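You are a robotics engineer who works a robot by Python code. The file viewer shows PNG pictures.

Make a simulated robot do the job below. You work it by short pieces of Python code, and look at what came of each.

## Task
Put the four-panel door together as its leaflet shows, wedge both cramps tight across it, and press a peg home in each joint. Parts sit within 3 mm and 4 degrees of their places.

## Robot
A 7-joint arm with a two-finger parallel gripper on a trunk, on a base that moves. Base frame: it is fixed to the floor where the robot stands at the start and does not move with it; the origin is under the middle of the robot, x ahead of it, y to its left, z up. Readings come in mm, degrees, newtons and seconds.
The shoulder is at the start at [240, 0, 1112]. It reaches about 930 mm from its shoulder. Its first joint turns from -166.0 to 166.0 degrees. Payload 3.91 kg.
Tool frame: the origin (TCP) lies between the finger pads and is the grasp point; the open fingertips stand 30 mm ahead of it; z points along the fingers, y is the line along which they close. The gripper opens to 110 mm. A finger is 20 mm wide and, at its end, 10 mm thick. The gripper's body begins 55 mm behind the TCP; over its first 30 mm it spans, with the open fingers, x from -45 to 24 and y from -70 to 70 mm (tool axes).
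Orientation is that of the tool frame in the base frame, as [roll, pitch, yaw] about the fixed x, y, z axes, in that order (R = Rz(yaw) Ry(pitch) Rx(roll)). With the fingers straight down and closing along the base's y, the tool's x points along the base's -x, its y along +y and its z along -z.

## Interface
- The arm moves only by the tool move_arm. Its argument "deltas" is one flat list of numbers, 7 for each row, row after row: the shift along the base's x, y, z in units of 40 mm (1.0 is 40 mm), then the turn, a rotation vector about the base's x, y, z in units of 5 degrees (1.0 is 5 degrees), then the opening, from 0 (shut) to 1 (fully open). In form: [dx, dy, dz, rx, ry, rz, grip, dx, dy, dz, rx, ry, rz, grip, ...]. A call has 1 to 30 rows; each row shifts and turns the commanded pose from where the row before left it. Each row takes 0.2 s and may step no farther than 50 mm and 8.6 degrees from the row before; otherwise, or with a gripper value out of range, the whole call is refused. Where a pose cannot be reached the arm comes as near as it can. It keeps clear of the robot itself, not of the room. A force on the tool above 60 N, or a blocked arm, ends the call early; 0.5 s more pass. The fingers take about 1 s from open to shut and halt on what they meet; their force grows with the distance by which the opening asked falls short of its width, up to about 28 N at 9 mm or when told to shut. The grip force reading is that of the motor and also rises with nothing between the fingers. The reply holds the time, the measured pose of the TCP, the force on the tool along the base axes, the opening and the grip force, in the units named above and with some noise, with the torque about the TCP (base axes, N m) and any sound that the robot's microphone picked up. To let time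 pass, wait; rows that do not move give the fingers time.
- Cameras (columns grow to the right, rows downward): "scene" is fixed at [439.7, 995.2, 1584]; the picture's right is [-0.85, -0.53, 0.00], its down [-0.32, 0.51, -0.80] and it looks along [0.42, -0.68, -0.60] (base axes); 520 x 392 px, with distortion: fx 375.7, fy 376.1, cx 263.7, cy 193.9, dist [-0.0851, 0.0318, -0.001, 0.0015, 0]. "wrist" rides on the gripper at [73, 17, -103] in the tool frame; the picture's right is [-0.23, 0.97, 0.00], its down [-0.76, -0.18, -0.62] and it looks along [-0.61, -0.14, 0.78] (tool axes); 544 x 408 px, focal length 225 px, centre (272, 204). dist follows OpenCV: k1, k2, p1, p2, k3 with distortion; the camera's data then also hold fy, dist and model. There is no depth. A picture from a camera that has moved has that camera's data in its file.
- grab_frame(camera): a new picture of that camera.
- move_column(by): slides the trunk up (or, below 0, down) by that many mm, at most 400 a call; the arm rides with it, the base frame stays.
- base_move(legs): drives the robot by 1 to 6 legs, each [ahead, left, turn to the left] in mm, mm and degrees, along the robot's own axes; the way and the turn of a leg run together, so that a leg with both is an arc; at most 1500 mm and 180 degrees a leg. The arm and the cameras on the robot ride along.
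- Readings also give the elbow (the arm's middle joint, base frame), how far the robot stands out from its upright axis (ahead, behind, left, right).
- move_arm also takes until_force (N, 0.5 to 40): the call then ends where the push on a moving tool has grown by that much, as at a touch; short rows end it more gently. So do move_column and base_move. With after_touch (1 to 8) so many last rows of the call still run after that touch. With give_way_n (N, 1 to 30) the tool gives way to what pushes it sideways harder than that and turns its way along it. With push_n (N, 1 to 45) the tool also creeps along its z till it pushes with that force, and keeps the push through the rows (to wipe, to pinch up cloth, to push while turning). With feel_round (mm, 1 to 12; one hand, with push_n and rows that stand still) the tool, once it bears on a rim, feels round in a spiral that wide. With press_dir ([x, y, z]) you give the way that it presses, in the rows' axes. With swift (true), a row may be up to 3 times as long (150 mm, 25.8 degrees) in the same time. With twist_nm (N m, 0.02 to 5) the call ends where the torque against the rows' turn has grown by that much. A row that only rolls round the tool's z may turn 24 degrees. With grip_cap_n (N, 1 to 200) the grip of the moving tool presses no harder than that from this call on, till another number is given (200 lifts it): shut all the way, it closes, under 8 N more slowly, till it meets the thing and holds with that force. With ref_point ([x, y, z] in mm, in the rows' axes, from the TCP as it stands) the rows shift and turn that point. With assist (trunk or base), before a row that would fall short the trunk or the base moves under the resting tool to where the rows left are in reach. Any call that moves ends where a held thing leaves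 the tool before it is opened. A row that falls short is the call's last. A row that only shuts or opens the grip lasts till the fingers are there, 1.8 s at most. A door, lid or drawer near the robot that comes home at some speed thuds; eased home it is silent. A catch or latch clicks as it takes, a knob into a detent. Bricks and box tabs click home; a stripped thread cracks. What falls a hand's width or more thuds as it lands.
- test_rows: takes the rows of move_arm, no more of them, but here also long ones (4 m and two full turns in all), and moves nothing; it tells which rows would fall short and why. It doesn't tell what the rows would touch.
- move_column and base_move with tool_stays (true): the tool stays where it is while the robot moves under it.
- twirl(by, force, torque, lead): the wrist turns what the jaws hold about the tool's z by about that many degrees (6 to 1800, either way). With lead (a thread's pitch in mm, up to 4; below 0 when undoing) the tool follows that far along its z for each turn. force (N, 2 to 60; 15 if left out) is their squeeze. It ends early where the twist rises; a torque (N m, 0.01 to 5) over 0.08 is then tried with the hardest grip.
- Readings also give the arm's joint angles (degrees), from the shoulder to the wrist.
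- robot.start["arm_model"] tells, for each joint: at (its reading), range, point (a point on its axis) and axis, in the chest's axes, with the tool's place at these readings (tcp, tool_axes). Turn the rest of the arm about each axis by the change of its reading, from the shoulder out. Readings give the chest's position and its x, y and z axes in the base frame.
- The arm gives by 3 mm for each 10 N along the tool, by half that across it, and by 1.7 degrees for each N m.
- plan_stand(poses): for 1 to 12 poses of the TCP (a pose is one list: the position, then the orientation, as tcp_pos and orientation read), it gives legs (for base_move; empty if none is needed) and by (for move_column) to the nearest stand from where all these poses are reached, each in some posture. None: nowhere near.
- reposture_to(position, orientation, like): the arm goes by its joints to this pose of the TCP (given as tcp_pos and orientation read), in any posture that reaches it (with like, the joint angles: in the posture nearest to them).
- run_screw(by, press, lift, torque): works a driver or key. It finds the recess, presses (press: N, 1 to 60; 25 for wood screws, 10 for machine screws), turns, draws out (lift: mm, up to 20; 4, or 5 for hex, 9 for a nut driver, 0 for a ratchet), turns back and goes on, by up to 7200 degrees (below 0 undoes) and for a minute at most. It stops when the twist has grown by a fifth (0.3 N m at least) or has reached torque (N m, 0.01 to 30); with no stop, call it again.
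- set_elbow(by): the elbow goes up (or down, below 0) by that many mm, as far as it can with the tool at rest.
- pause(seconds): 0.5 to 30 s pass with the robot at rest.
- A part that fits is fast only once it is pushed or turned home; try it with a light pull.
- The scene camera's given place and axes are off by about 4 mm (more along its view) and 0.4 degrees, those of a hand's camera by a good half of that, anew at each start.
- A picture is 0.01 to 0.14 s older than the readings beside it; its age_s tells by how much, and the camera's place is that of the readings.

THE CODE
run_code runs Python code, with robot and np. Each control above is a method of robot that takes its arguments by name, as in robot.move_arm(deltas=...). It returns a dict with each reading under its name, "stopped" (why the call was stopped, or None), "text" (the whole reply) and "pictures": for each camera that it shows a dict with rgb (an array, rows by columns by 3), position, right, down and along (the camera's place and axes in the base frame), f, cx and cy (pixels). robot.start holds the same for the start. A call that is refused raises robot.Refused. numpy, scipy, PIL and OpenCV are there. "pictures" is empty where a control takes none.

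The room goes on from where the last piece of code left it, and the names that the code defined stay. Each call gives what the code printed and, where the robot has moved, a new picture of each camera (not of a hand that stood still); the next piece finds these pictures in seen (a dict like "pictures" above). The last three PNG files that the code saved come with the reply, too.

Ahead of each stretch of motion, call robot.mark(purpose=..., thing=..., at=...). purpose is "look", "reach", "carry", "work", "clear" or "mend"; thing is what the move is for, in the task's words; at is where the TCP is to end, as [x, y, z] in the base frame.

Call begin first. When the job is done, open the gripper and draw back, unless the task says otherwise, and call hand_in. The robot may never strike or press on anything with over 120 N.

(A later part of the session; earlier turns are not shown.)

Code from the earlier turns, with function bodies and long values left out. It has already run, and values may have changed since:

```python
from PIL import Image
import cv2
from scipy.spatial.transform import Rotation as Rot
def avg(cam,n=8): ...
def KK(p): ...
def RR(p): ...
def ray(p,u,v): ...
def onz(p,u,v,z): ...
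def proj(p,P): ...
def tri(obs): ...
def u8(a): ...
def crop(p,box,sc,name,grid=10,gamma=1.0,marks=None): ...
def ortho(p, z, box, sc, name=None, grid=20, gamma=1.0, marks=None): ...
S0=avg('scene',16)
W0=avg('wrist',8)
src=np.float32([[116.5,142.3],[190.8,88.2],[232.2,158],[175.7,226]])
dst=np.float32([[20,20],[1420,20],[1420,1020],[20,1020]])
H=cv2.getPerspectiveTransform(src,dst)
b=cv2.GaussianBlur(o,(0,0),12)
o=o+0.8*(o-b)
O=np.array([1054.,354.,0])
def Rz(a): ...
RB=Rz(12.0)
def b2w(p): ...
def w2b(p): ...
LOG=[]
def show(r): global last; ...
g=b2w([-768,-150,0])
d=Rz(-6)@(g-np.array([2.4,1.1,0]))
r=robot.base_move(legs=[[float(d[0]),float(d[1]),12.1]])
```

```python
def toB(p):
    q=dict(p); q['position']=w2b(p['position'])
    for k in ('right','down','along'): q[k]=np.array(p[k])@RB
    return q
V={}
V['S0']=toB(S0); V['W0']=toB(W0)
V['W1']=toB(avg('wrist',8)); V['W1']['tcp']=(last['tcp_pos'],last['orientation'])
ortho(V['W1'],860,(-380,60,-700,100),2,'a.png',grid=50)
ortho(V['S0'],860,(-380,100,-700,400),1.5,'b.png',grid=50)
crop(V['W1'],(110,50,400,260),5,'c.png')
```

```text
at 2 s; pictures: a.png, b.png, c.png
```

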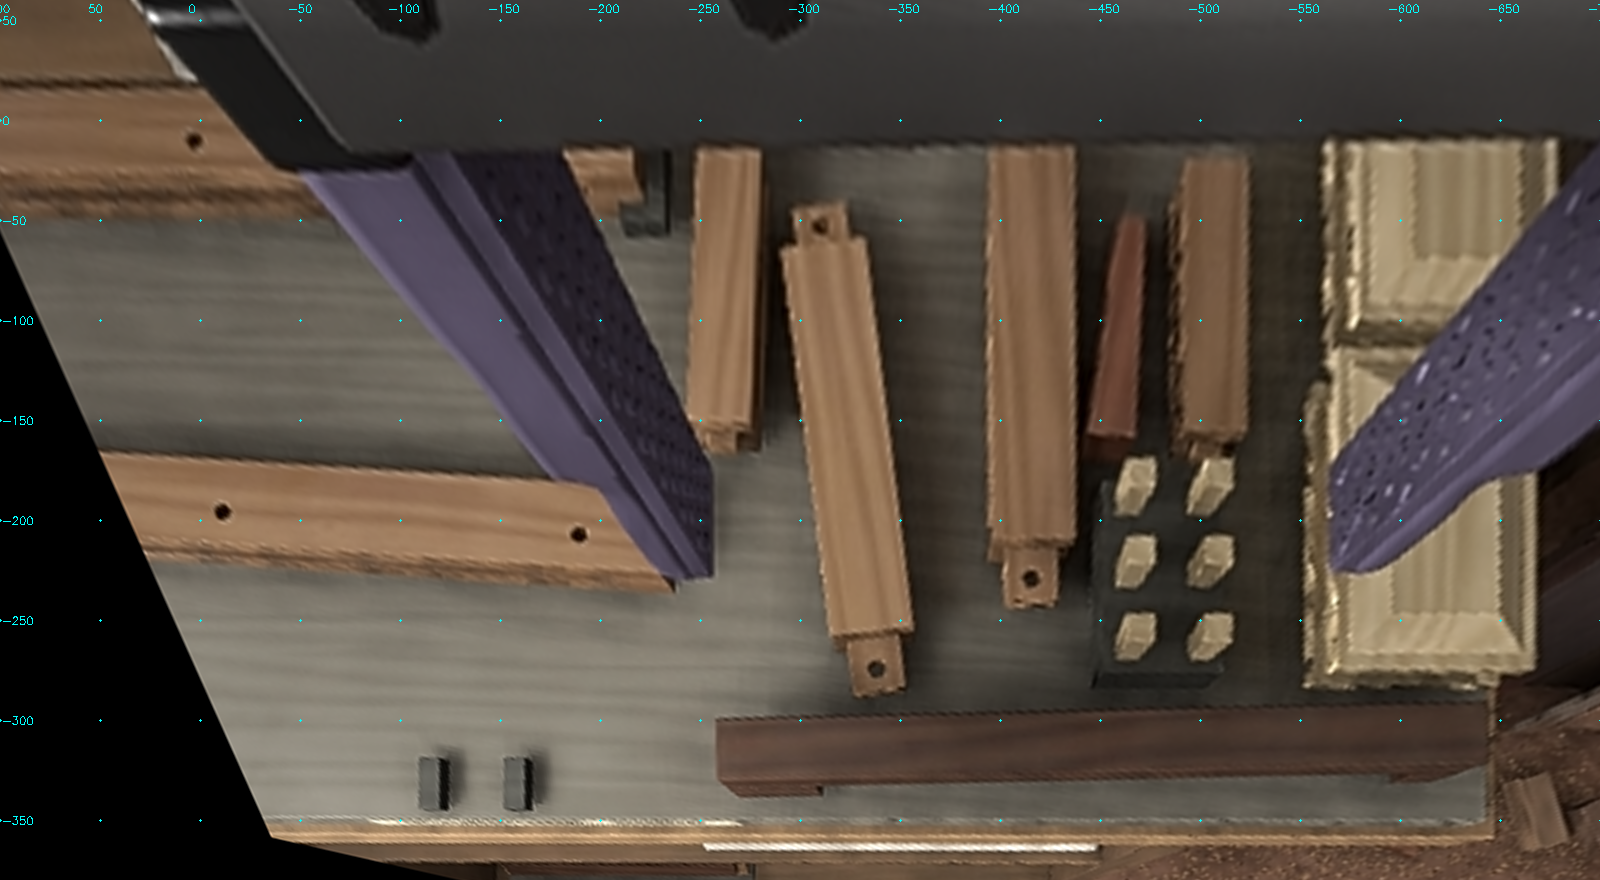

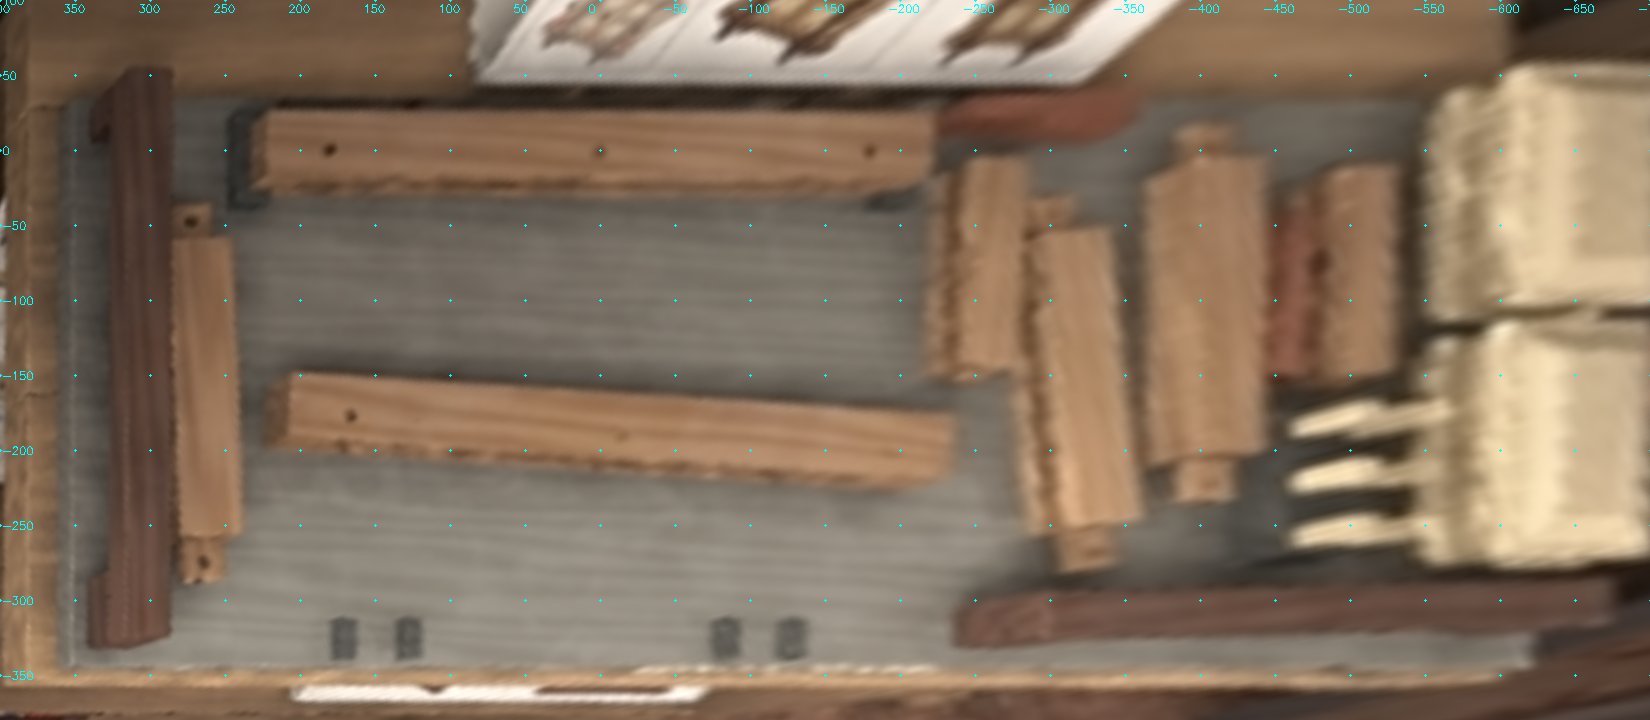

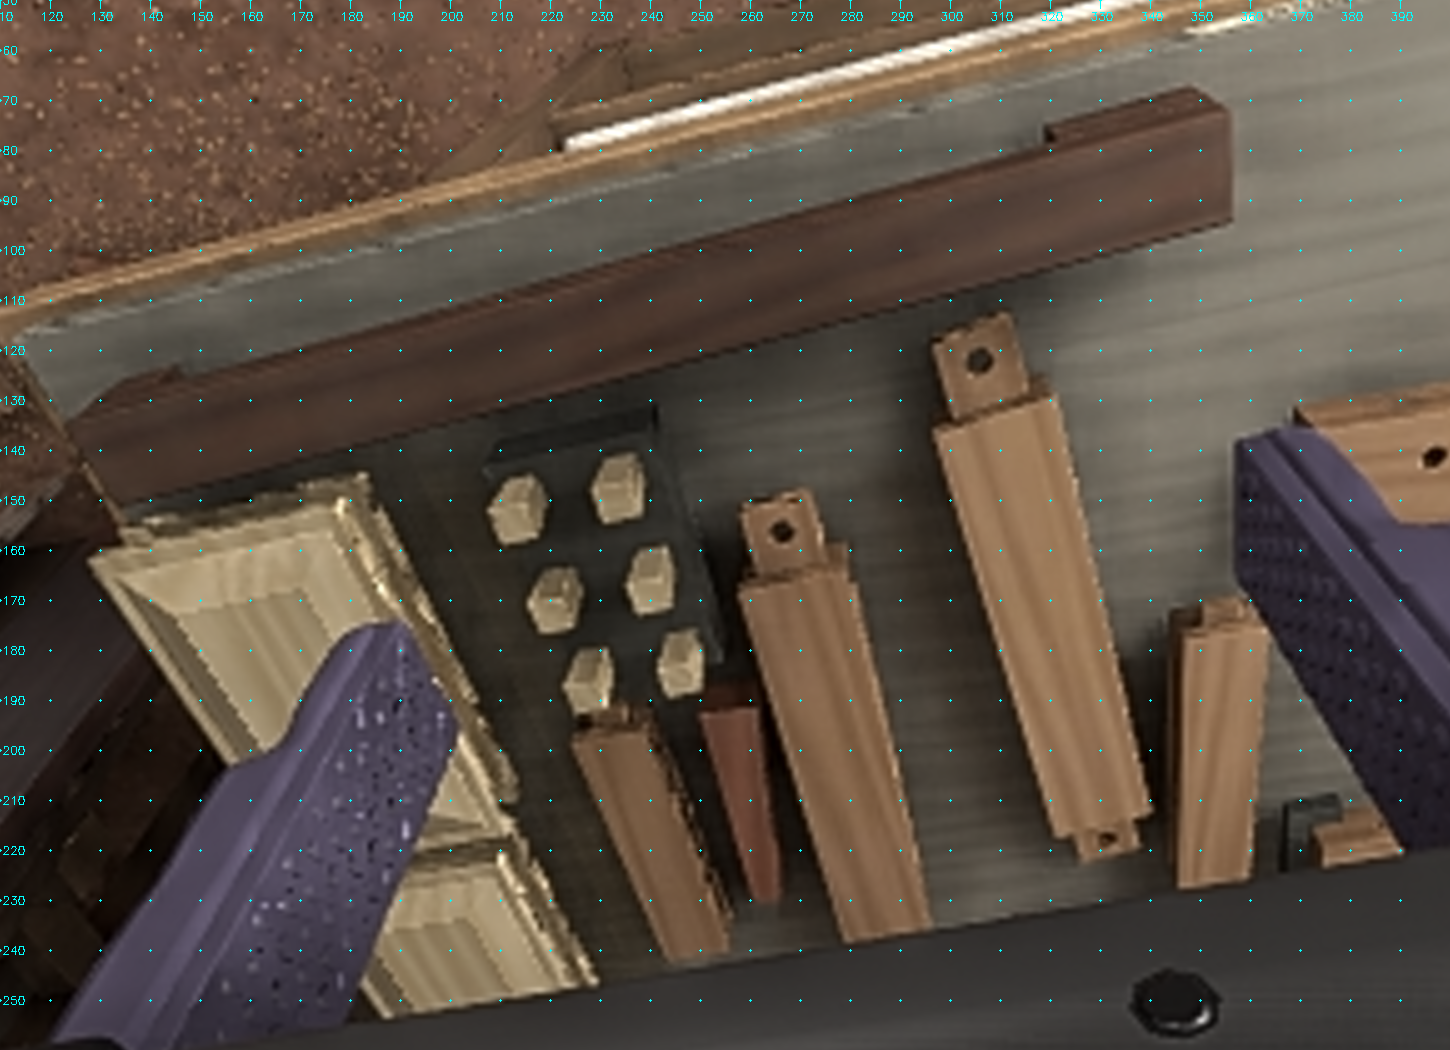

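```python
from scipy.optimize import least_squares
from scipy.spatial.transform import Slerp
from scipy.ndimage import gaussian_filter1d
R0=np.diag([-1.,1,-1])
def ori(yaw=0,tilt=0,side=0):
    # bench-frame tool rotation; tilt>0: fingers lean toward the side away from the camera
    return Rz(yaw)@Rot.from_euler('y',-tilt,degrees=True).as_matrix()@Rot.from_euler('x',side,degrees=True).as_matrix()@R0
def poseB(r):
    return w2b(r['tcp_pos']), RB.T@Rot.from_euler('xyz',r['orientation'],degrees=True).as_matrix()
def yawof(R):
    M=R@R0.T; return Rot.from_matrix(M).as_euler('ZYX',degrees=True)
p_,R_=poseB(last); CMD={'p':p_,'R':R_,'g':1.0}
def plan(wps,v=200,w=36,blend=25,start=None,ramp=0.45):
    """wps: list of (pos,R,grip[,speed]); smooth path in rows. returns rows, end"""
    st=start or CMD
    P=[np.array(st['p'],float)];Rs=[st['R']];G=[st['g']];T=[0.]
    for wp in wps:
        p=P[-1] if wp[0] is None else np.array(wp[0],float); R=Rs[-1] if wp[1] is None else wp[1]; g=G[-1] if wp[2] is None else wp[2]
        vv=wp[3] if len(wp)>3 else v
        a=np.degrees(Rot.from_matrix(R@Rs[-1].T).magnitude())
        dt=max(np.linalg.norm(p-P[-1])/vv,a/w,abs(g-G[-1])*0.8,1e-3)
        P.append(p);Rs.append(R);G.append(g);T.append(T[-1]+dt)
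    T=np.array(T);P=np.array(P)
    h=0.01; k=max(1,int(round(ramp/h)))
    n=int(np.ceil((T[-1]+ramp)/0.2-1e-6)); scale=(n*0.2-ramp)/T[-1]; T=T*scale
    tt=np.arange(-k,int(round(n*0.2/h))+1)*h
    tc=np.clip(tt,0,T[-1])
    Pf=np.stack([np.interp(tc,T,P[:,i]) for i in range(3)],1); Gf=np.interp(tc,T,G)
    Q=Slerp(T,Rot.from_matrix(np.array(Rs)))(tc).as_quat()
    for i in range(1,len(Q)):
        if Q[i]@Q[i-1]<0: Q[i]*=-1
    rows=[];pp=P[0];Rp=Rs[0]
    for j in range(1,n+1):
        e=k+int(round(j*0.2/h)); sl=slice(e-k,e+1)
        p=Pf[sl].mean(0);R=Rot.from_quat(Q[sl].mean(0)).as_matrix();g=Gf[sl].mean()
        if j==n: p=P[-1];R=Rs[-1];g=G[-1]
        rv=np.degrees(Rot.from_matrix(R@Rp.T).as_rotvec())
        rows.append(list(RB@(p-pp)/40)+list(RB@rv/5)+[float(np.clip(g,0,1))]); pp=p;Rp=R
    return np.array(rows),{'p':P[-1],'R':Rs[-1],'g':G[-1]}
def flat(rows): return [float(x) for x in np.array(rows).ravel()]
def test(wps,start=None,**kw):
    rows,e=plan(wps,**kw)
    if len(rows)>30:
        m=int(np.ceil(len(rows)/30)); nr=[]
        for i in range(0,len(rows),m):
            c=rows[i:i+m]; Rr=Rot.identity()
            for x in c: Rr=Rot.from_rotvec(np.radians(x[3:6]*5))*Rr
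            nr.append(list(c[:,:3].sum(0))+list(np.degrees(Rr.as_rotvec())/5)+[c[-1,6]])
        rows2=nr
    else: rows2=rows
    t=robot.test_rows(deltas=flat(rows2)); print(len(rows),'rows:',t['text']); return t
def sync(r):
    p,R=poseB(r); CMD['p']=p; CMD['R']=R
def go(wps,v=200,w=36,ramp=0.45,hold=0,**kw):
    rows,e=plan(wps,v=v,w=w,ramp=ramp)
    if hold: rows=np.vstack([rows]+[[0,0,0,0,0,0,e['g']]]*hold)
    for i in range(0,len(rows),30):
        r=robot.move_arm(deltas=flat(rows[i:i+30]),**kw)
        if r['stopped']: break
    if r['stopped']: sync(r); CMD['g']=e['g']
    else: CMD.update(e)
    show(r); p,R=poseB(r); print('   err',(p-CMD['p']).round(1),'ypr',yawof(R).round(2),'rows',len(rows))
    return r
def mark(purpose,thing,at): robot.mark(purpose=purpose,thing=thing,at=[float(x) for x in b2w(at).round(1)])
def snap(name,n=6):
    V[name]=toB(avg('wrist',n)); V[name]['pose']=poseB(last); return V[name]
V['W1']['pose']=poseB(last)
# leaflet plane
def lf(x):
    x0,y0,z0,wd,tl=x; ht=wd/1.414
    up=np.array([np.sin(tl),0,np.cos(tl)]); a=np.array([x0,y0,z0])
    C=[a+up*ht,a+up*ht+[0,-wd,0],a+[0,-wd,0],a]
    return np.r_[(proj(V['S0'],C)-src).ravel(),(z0-822)*0.3]
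s_=least_squares(lf,[65,60,822,420,0.5]); print(s_.x,np.degrees(s_.x[4]),s_.fun.round(1))
test([([-40,-130,1060],ori(0,38),1)])
```

```text
[7.47682178e+01 4.50503783e+01 8.22000000e+02 4.24703940e+02
 5.13843896e-01] 29.441086578655653 [-0.1  0.4  0.2 -0.1 -0.3 -0.5  0.1  0.1  0. ]
13 rows: every row is in reach
at 2 s; pictures: scene, wrist
```

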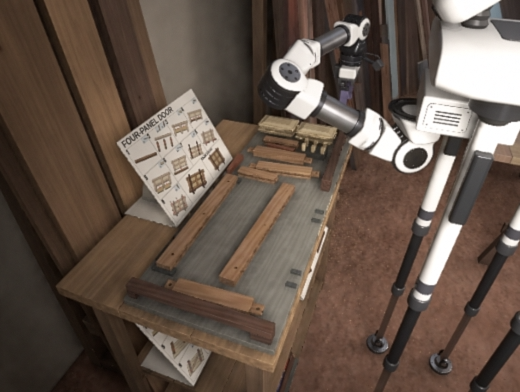

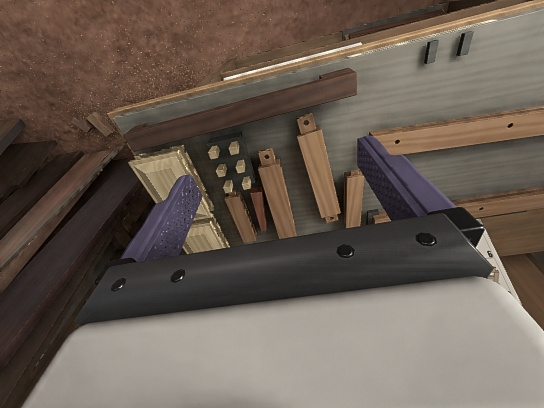

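```python
p1,R1=V['W1']['pose']
CAM_T=R1.T@(V['W1']['position']-p1); CAM_R=(RR(V['W1'])@R1)  # rows: cam axes in tool
print(CAM_T,CAM_R)
def camat(p,R):
    M=CAM_R@R.T
    return {'position':np.array(p)+R@CAM_T,'right':M[0],'down':M[1],'along':M[2],'f':225.3,'cx':272.,'cy':204.}
tl=0.5138; up=np.array([np.sin(tl),0,np.cos(tl)]); LA=np.array([74.8,45,822])
ims=[]
for p,R in [([10,-170,1050],ori(0,45)),([0,-170,1070],ori(10,50)),([10,-170,1090],ori(10,45)),([-20,-170,1080],ori(10,55))]:
    c=camat(p,R); im=u8(V['W1']['rgb']).copy()
    for a in np.linspace(0,1,5):
        uv=proj(c,[LA+[0,-425*a,0],LA+[0,-425*a,0]+up*300]).astype(int); cv2.line(im,tuple(uv[0]),tuple(uv[1]),(0,255,0),1)
    for a in (0,0.31,0.6,0.89,1):
        uv=proj(c,[LA+up*300*a,LA+[0,-425,0]+up*300*a]).astype(int); cv2.line(im,tuple(uv[0]),tuple(uv[1]),(0,255,0),1)
    uv=proj(c,[[-20,220,860],[-20,-220,860]]).astype(int); cv2.line(im,tuple(uv[0]),tuple(uv[1]),(255,0,0),1)
    ims.append(im); test([(p,R,1)])
Image.fromarray(np.vstack([np.hstack(ims[:2]),np.hstack(ims[2:])])).save('a.png')
```

```text
[  74.29866155   17.73017312 -101.27047868] [[-2.27412167e-01  9.73783052e-01  7.03092165e-04]
 [-7.61118270e-01 -1.77308780e-01 -6.23929352e-01]
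 [-6.07432145e-01 -1.42365124e-01  7.81441022e-01]]
13 rows: every row is in reach
13 rows: every row is in reach
13 rows: every row is in reach
12 rows: every row is in reach
at 2 s; pictures: scene, wrist, a.png
```

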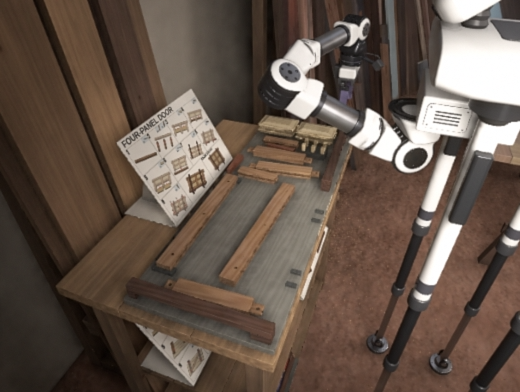

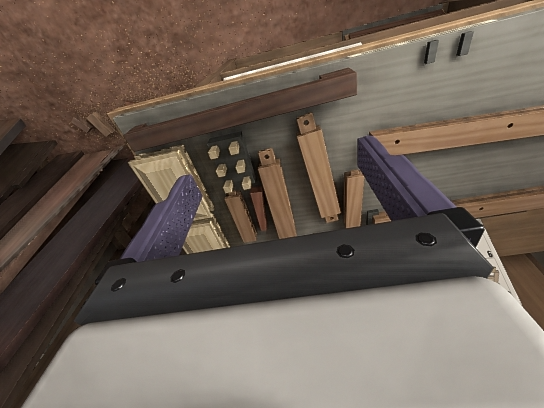

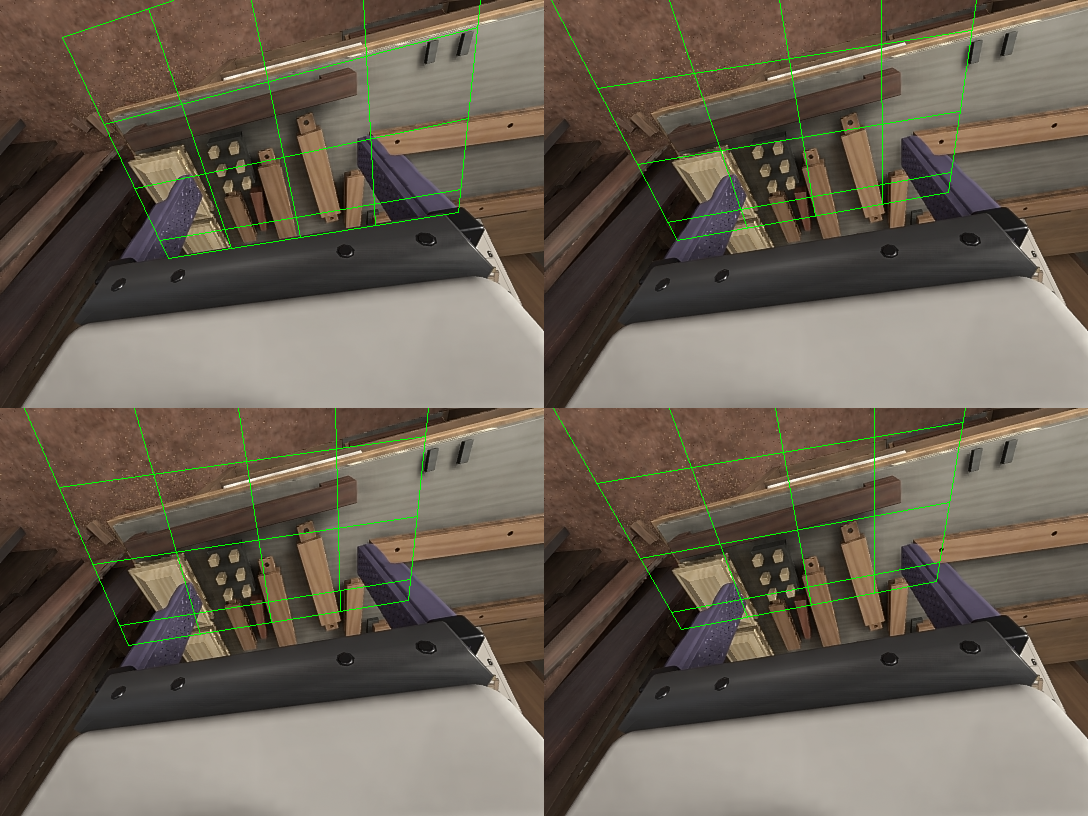

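```python
mark('look','leaflet',[10,-170,1050])
r=go([([10,-170,1050],ori(3,41),1)],v=220)
W=snap('W2')
def leaf(W,name,box=(0,425,0,300),sc=3.6):
    a,b=np.meshgrid(box[0]+np.arange(int((box[1]-box[0])*sc))/sc,box[3]-np.arange(int((box[3]-box[2])*sc))/sc)
    P=LA+np.outer(a.ravel(),[0,-1,0])+np.outer(b.ravel(),up)
    uv=proj(W,P).astype(np.float32)
    o=cv2.remap(W['rgb'].astype(np.float32),uv[:,0].reshape(a.shape),uv[:,1].reshape(a.shape),cv2.INTER_CUBIC)
    Image.fromarray(u8(o)).save(name)
leaf(W,'a.png')
```

```text
stop: None | tcpB [  12.1 -169.3 1050.3] ori [-179.9, 40.8, -165.1] | FB [ 0.1  0.8 -0.4] T [-0.03, 0.02, -0.02] | grip 110.2 0.0 | q [-56.3, 96.5, 78.9, 120.1, 116.5, 80.3, 111.3]
   err [2.1 0.7 0.3] ypr [  2.9 -40.8  -0.1] rows 12
at 6 s; pictures: scene, wrist, a.png
```

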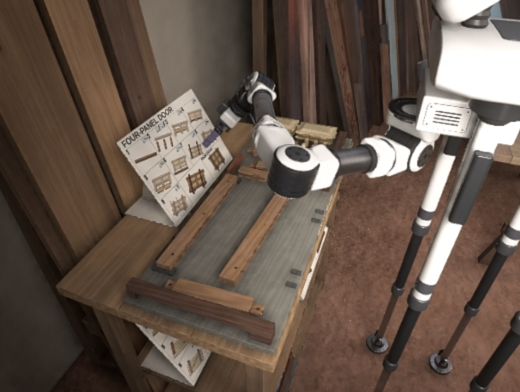

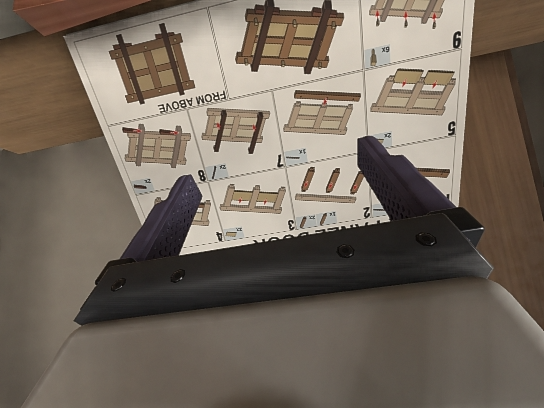

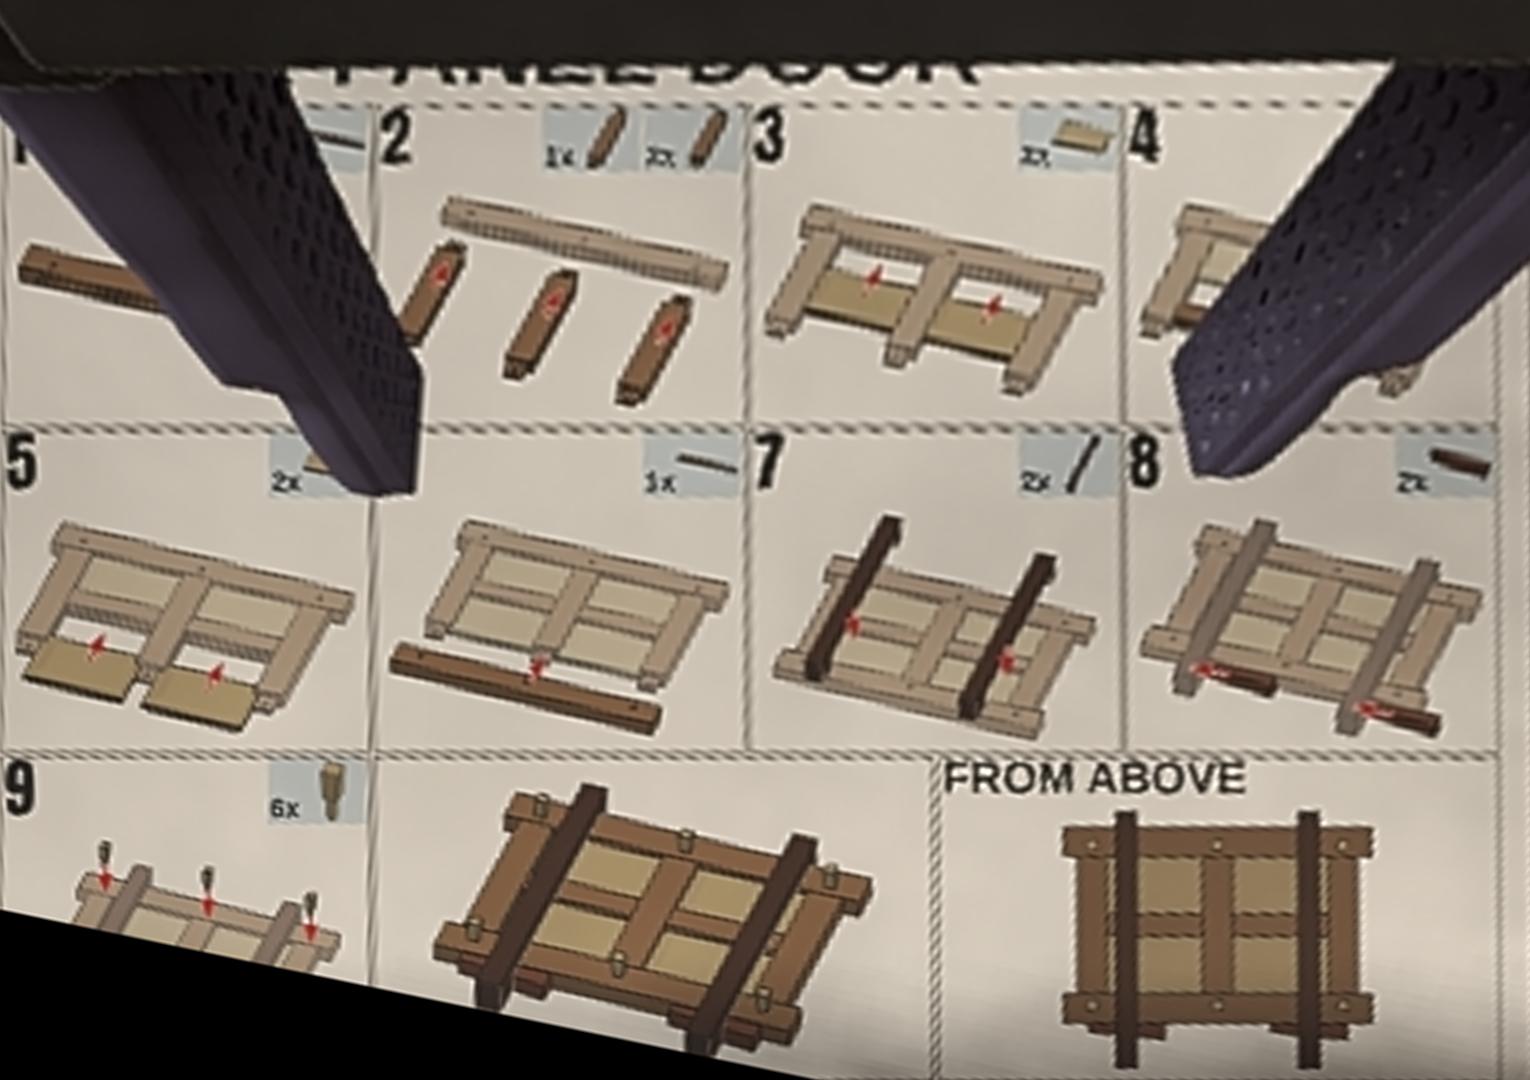

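```python
leaf(W,'a.png',(260,425,-5,100),9)
leaf(W,'b.png',(200,425,85,185),7)
leaf(W,'c.png',(100,265,-5,100),9)
rs=[robot.grab_frame(camera='wrist') for _ in range(6)]
for x in rs: print(x.get('tcp_pos'),x['pictures']['wrist']['position'],x['pictures']['wrist']['along'])
print(rs[0]['text'])
```

```text
None [ 977.1  174.3 1080.2] [ 0.9747  0.1111 -0.194 ]
None [ 977.1  174.3 1080.2] [ 0.9747  0.1111 -0.194 ]
None [ 977.1  174.3 1080.2] [ 0.9747  0.1111 -0.194 ]
None [ 977.1  174.3 1080.2] [ 0.9747  0.1111 -0.194 ]
None [ 977.1  174.3 1080.2] [ 0.9747  0.1111 -0.194 ]
None [ 977.1  174.3 1080.2] [ 0.9747  0.1111 -0.194 ]
taken
at 6 s; pictures: a.png, b.png, c.png
```

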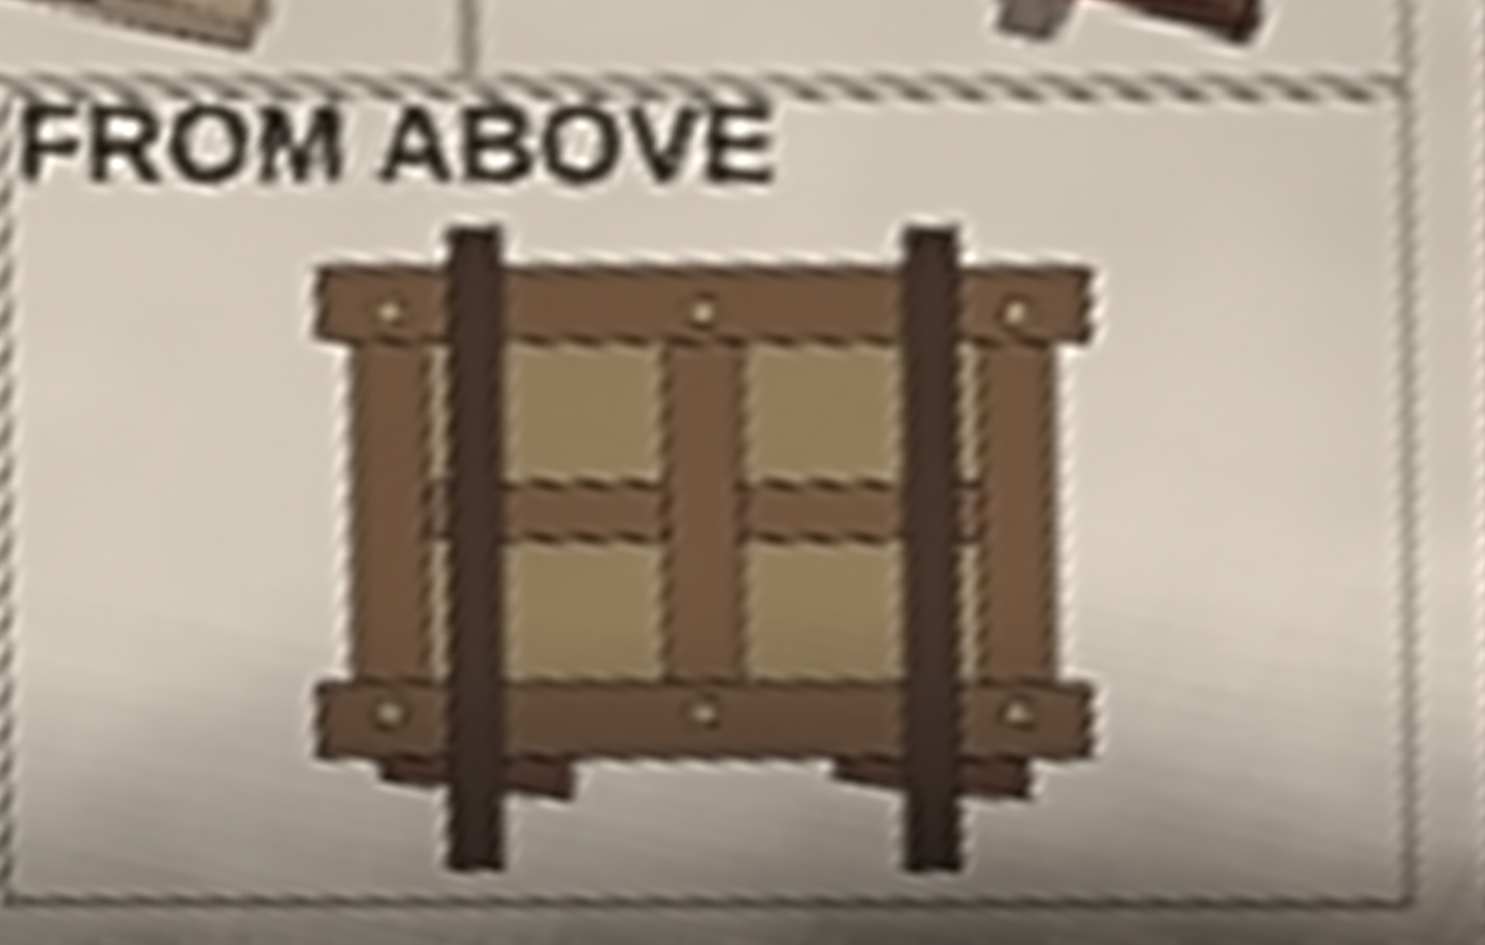

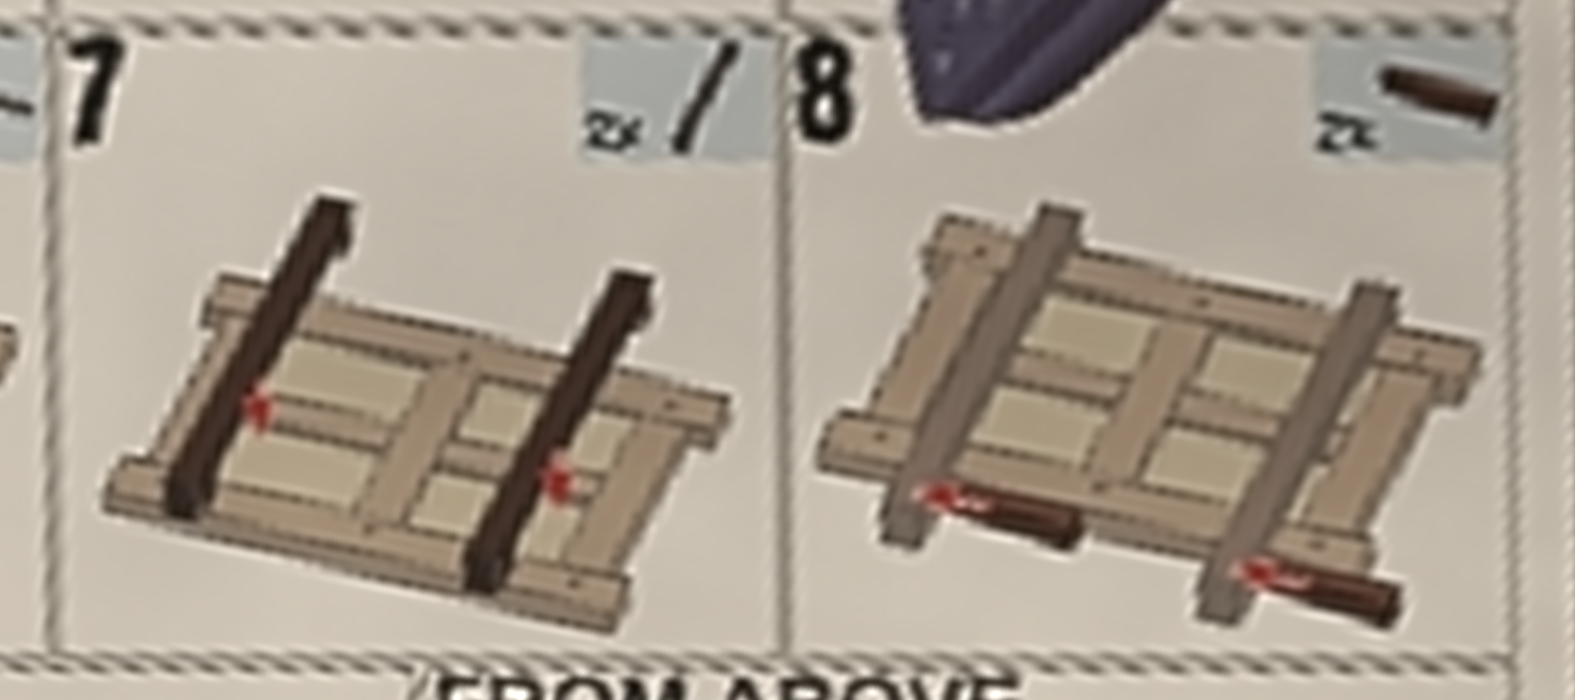

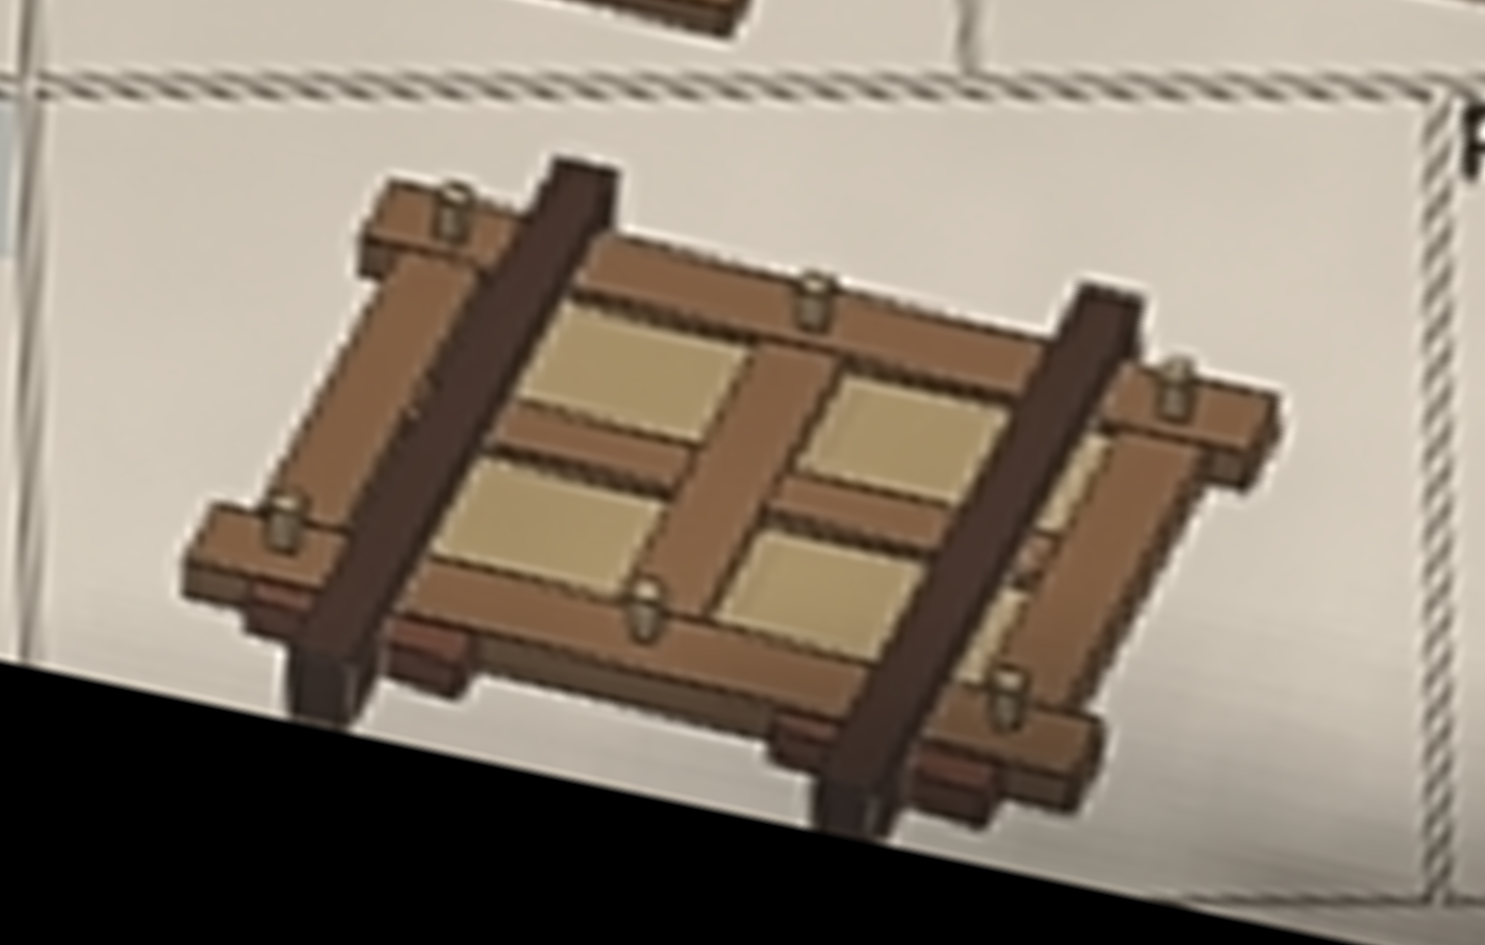

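```python
print(last['elbow'],w2b(last['elbow']))
t=test([([-195,-12,1020],ori(-93.6),0.7),([-195,-12,860],None,None),([-195,-12,930],None,None),([-195,-12,930],ori(0),None),([-195,-12,930],ori(90),None),([-5,0,930],None,None),([-5,0,890],None,None)])
print(t)
t=test([([-195,-12,1020],ori(86.4),0.7),([-195,-12,860],None,None),([-195,-12,930],None,None),([-195,-12,930],ori(0),None),([-195,-12,930],ori(-90),None),([-5,0,930],None,None),([-5,0,890],None,None)])
for a in (-100,-110,-120,-130):
    t=test([([-195,-12,1020],ori(a),0.7),([-195,-12,860],None,None)])
```

```text
[723.9, 417.8, 1161.0] [-309.62175713  131.03746607 1161.        ]
54 rows: would fall short: row 5, 6, 7, 8, 9, 10, 11, 12, 13, 14, 15 (row 5: joint 7 at its end (1 is at the shoulder); short by 37.0 mm and 15.0 degrees; another posture of the arm reaches the last pose; with assist the robot looks for a place from which the rows are in reach)
{'stopped': None, 'text': 'would fall short: row 5, 6, 7, 8, 9, 10, 11, 12, 13, 14, 15 (row 5: joint 7 at its end (1 is at the shoulder); short by 37.0 mm and 15.0 degrees; another posture of the arm reaches the last pose; with assist the robot looks for a place from which the rows are in reach)', 'would fall short': 'row 5, 6, 7, 8, 9, 10, 11, 12, 13, 14, 15 (row 5: joint 7 at its end (1 is at the shoulder); short by 37.0 mm and 15.0 degrees; another posture of the arm reaches the last pose; with assist the robot looks for a place from which the rows are in reach)', 'pictures': {}}
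51 rows: would fall short: row 19, 20, 21, 22, 23, 24, 25, 26 (row 19: joint 7 at its end (1 is at the shoulder); short by 0.0 mm and 10.0 degrees; another posture of the arm reaches the last pose; with assist the robot looks for a place from which the rows are in reach)
22 rows: would fall short: row 9, 10, 11, 12, 13, 14, 15, 16, 17, 18 (row 9: joint 7 at its end (1 is at the shoulder); short by 16.0 mm and 7.0 degrees; another posture of the arm reaches the last pose; with assist the robot looks for a place from which the rows are in reach)
23 rows: would fall short: row 9, 10, 11, 12, 13, 14, 15, 16, 17, 18, 19 (row 9: joint 7 at its end (1 is at the shoulder); short by 16.0 mm and 7.0 degrees; another posture of the arm reaches the last pose; with assist the robot looks for a place from which the rows are in reach)
24 rows: would fall short: row 9, 10, 11, 12, 13, 14, 15, 16, 17, 18, 19, 20 (row 9: joint 7 at its end (1 is at the shoulder); short by 13.0 mm and 8.0 degrees; another posture of the arm reaches the last pose; with assist the robot looks for a place from which the rows are in reach)
26 rows: would fall short: row 9, 10, 11, 12, 13, 14, 15, 16, 17, 18, 19, 20, 21 (row 9: joint 7 at its end (1 is at the shoulder); short by 12.0 mm and 6.0 degrees; another posture of the arm reaches the last pose; with assist the robot looks for a place from which the rows are in reach)
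at 6 s; pictures: scene, wrist
```

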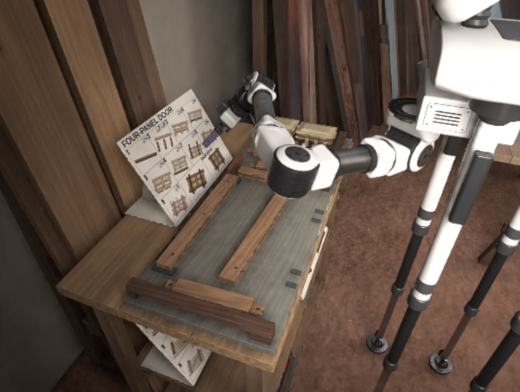

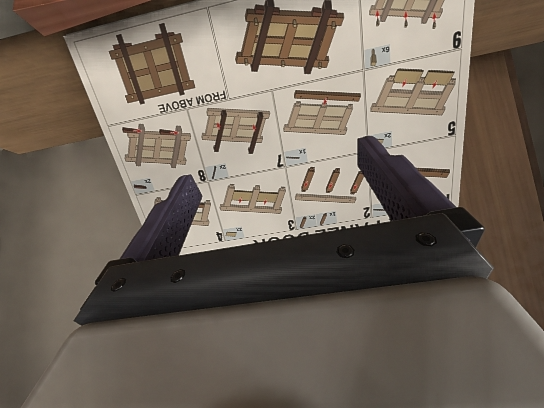

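```python
t=test([([-195,-12,1020],ori(86.4),0.7),([-195,-12,860],None,None),([-195,-12,930],None,None),([-195,-12,930],ori(180),None),([-195,-12,930],ori(270),None),([-5,0,930],None,None),([-5,0,890],None,None)])
for a in (280,290,300):
    t=test([([-195,-12,1020],ori(86.4),0.7),([-195,-12,860],None,None),([-195,-12,930],None,None),([-195,-12,930],ori(180),None),([-195,-12,930],ori(a),None),([-5,0,930],None,None),([-5,0,890],None,None)])
AM=robot.start['arm_model']
def fk(q):
    T=np.eye(4); pts=[]
    for i in range(7):
        a=np.array(AM['axis'][i]);p=np.array(AM['point'][i]); pts.append((T@np.r_[p,1])[:3])
        R=Rot.from_rotvec(a/np.linalg.norm(a)*np.radians(q[i]-AM['at'][i])).as_matrix()
        M=np.eye(4);M[:3,:3]=R;M[:3,3]=p-R@p; T=T@M
    return (T@np.r_[AM['tcp'],1])[:3],T[:3,:3]@np.array(AM['tool_axes']).T,np.array(pts)
p,R,pts=fk(last['joint angles']); A=np.array(last['chest axes']).T
print(A@p+last['chest position'],last['tcp_pos']); print(w2b(pts@A.T+last['chest position']).round())
```

```text
52 rows: every row is in reach
54 rows: every row is in reach
55 rows: every row is in reach
57 rows: every row is in reach
[1099.53903539  190.8247047  1050.79851486] [1101.0, 190.9, 1050.3]
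[[-532. -147. 1212.]
 [-532. -147. 1112.]
 [-474.  -57. 1125.]
 [-308.  132. 1160.]
 [-228.   44. 1179.]
 [-123. -175. 1206.]
 [ -78. -173. 1153.]]
at 6 s; pictures: scene, wrist
```

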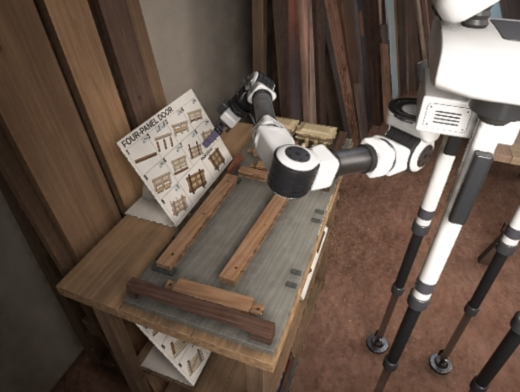

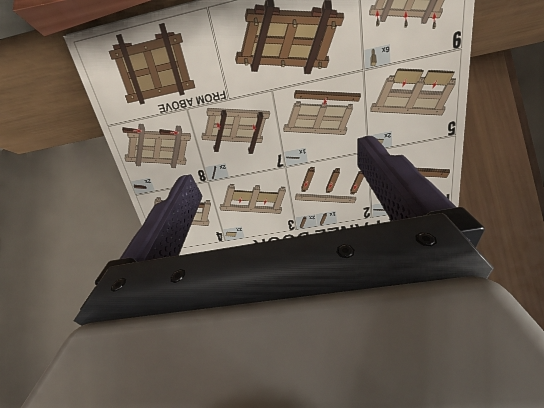

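```python
mark('reach','second stile',[-195,-12,852])
r=go([([-70,-105,1030],ori(35,20),1)],v=200,ramp=0.35)
W=snap('W3')
ortho(W,860,(-260,100,-420,260),2.3,'a.png',grid=50)
```

```text
stop: None | tcpB [ -68.  -103.4 1029.1] ori [179.9, 19.9, -133.0] | FB [-0.8 -0.2  0. ] T [0.01, 0.0, 0.0] | grip 110.2 0.0 | q [-61.7, 100.2, 78.2, 120.3, 95.2, 96.3, 87.2]
   err [ 2.   1.6 -0.9] ypr [ 35.  -19.9   0.1] rows 8
at 8 s; pictures: scene, wrist, a.png
```

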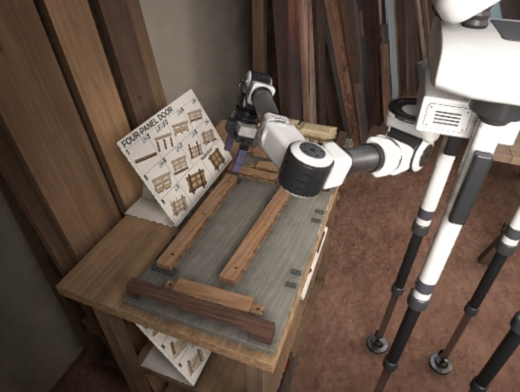

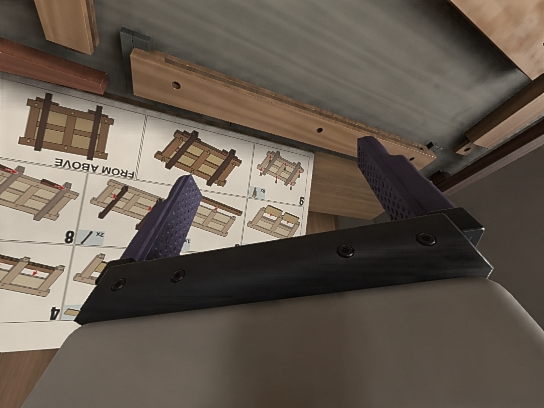

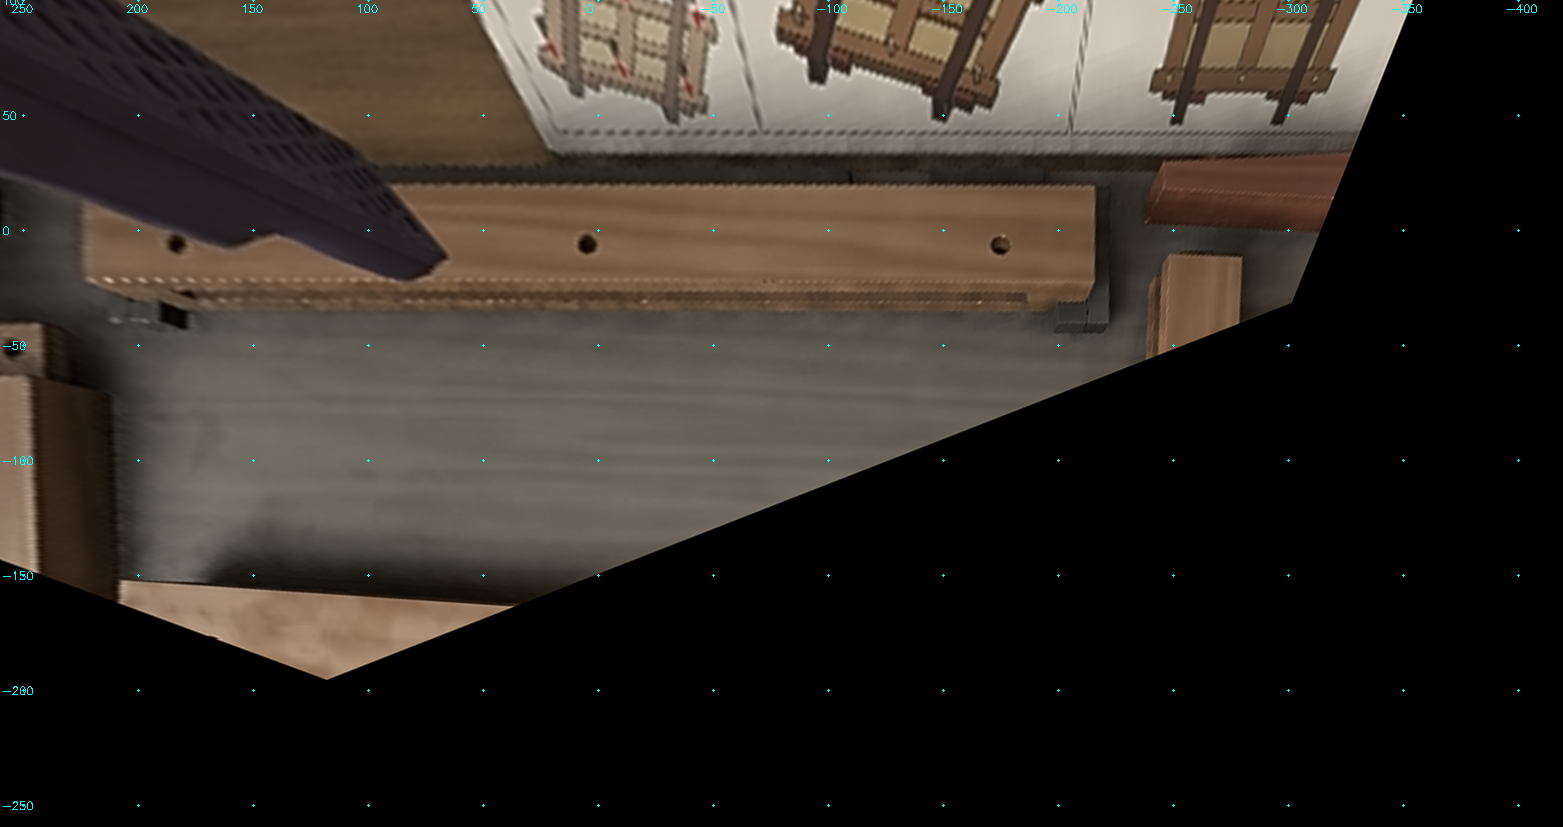

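```python
r=go([([-195,-12,975],ori(86.4),0.75)],v=200,ramp=0.35)
W=snap('W4')
ortho(W,860,(-380,60,-150,260),3,'a.png',grid=50)
```

```text
stop: None | tcpB [-194.6  -10.8  974.2] ori [-180.0, 0.2, -81.4] | FB [-0.7  0.1 -0.3] T [-0.04, 0.0, 0.0] | grip 82.1 0.0 | q [-86.7, 92.9, 79.4, 129.9, 81.1, 96.4, 49.9]
   err [ 0.4  1.2 -0.8] ypr [86.6 -0.2 -0. ] rows 10
at 10 s; pictures: scene, wrist, a.png
```

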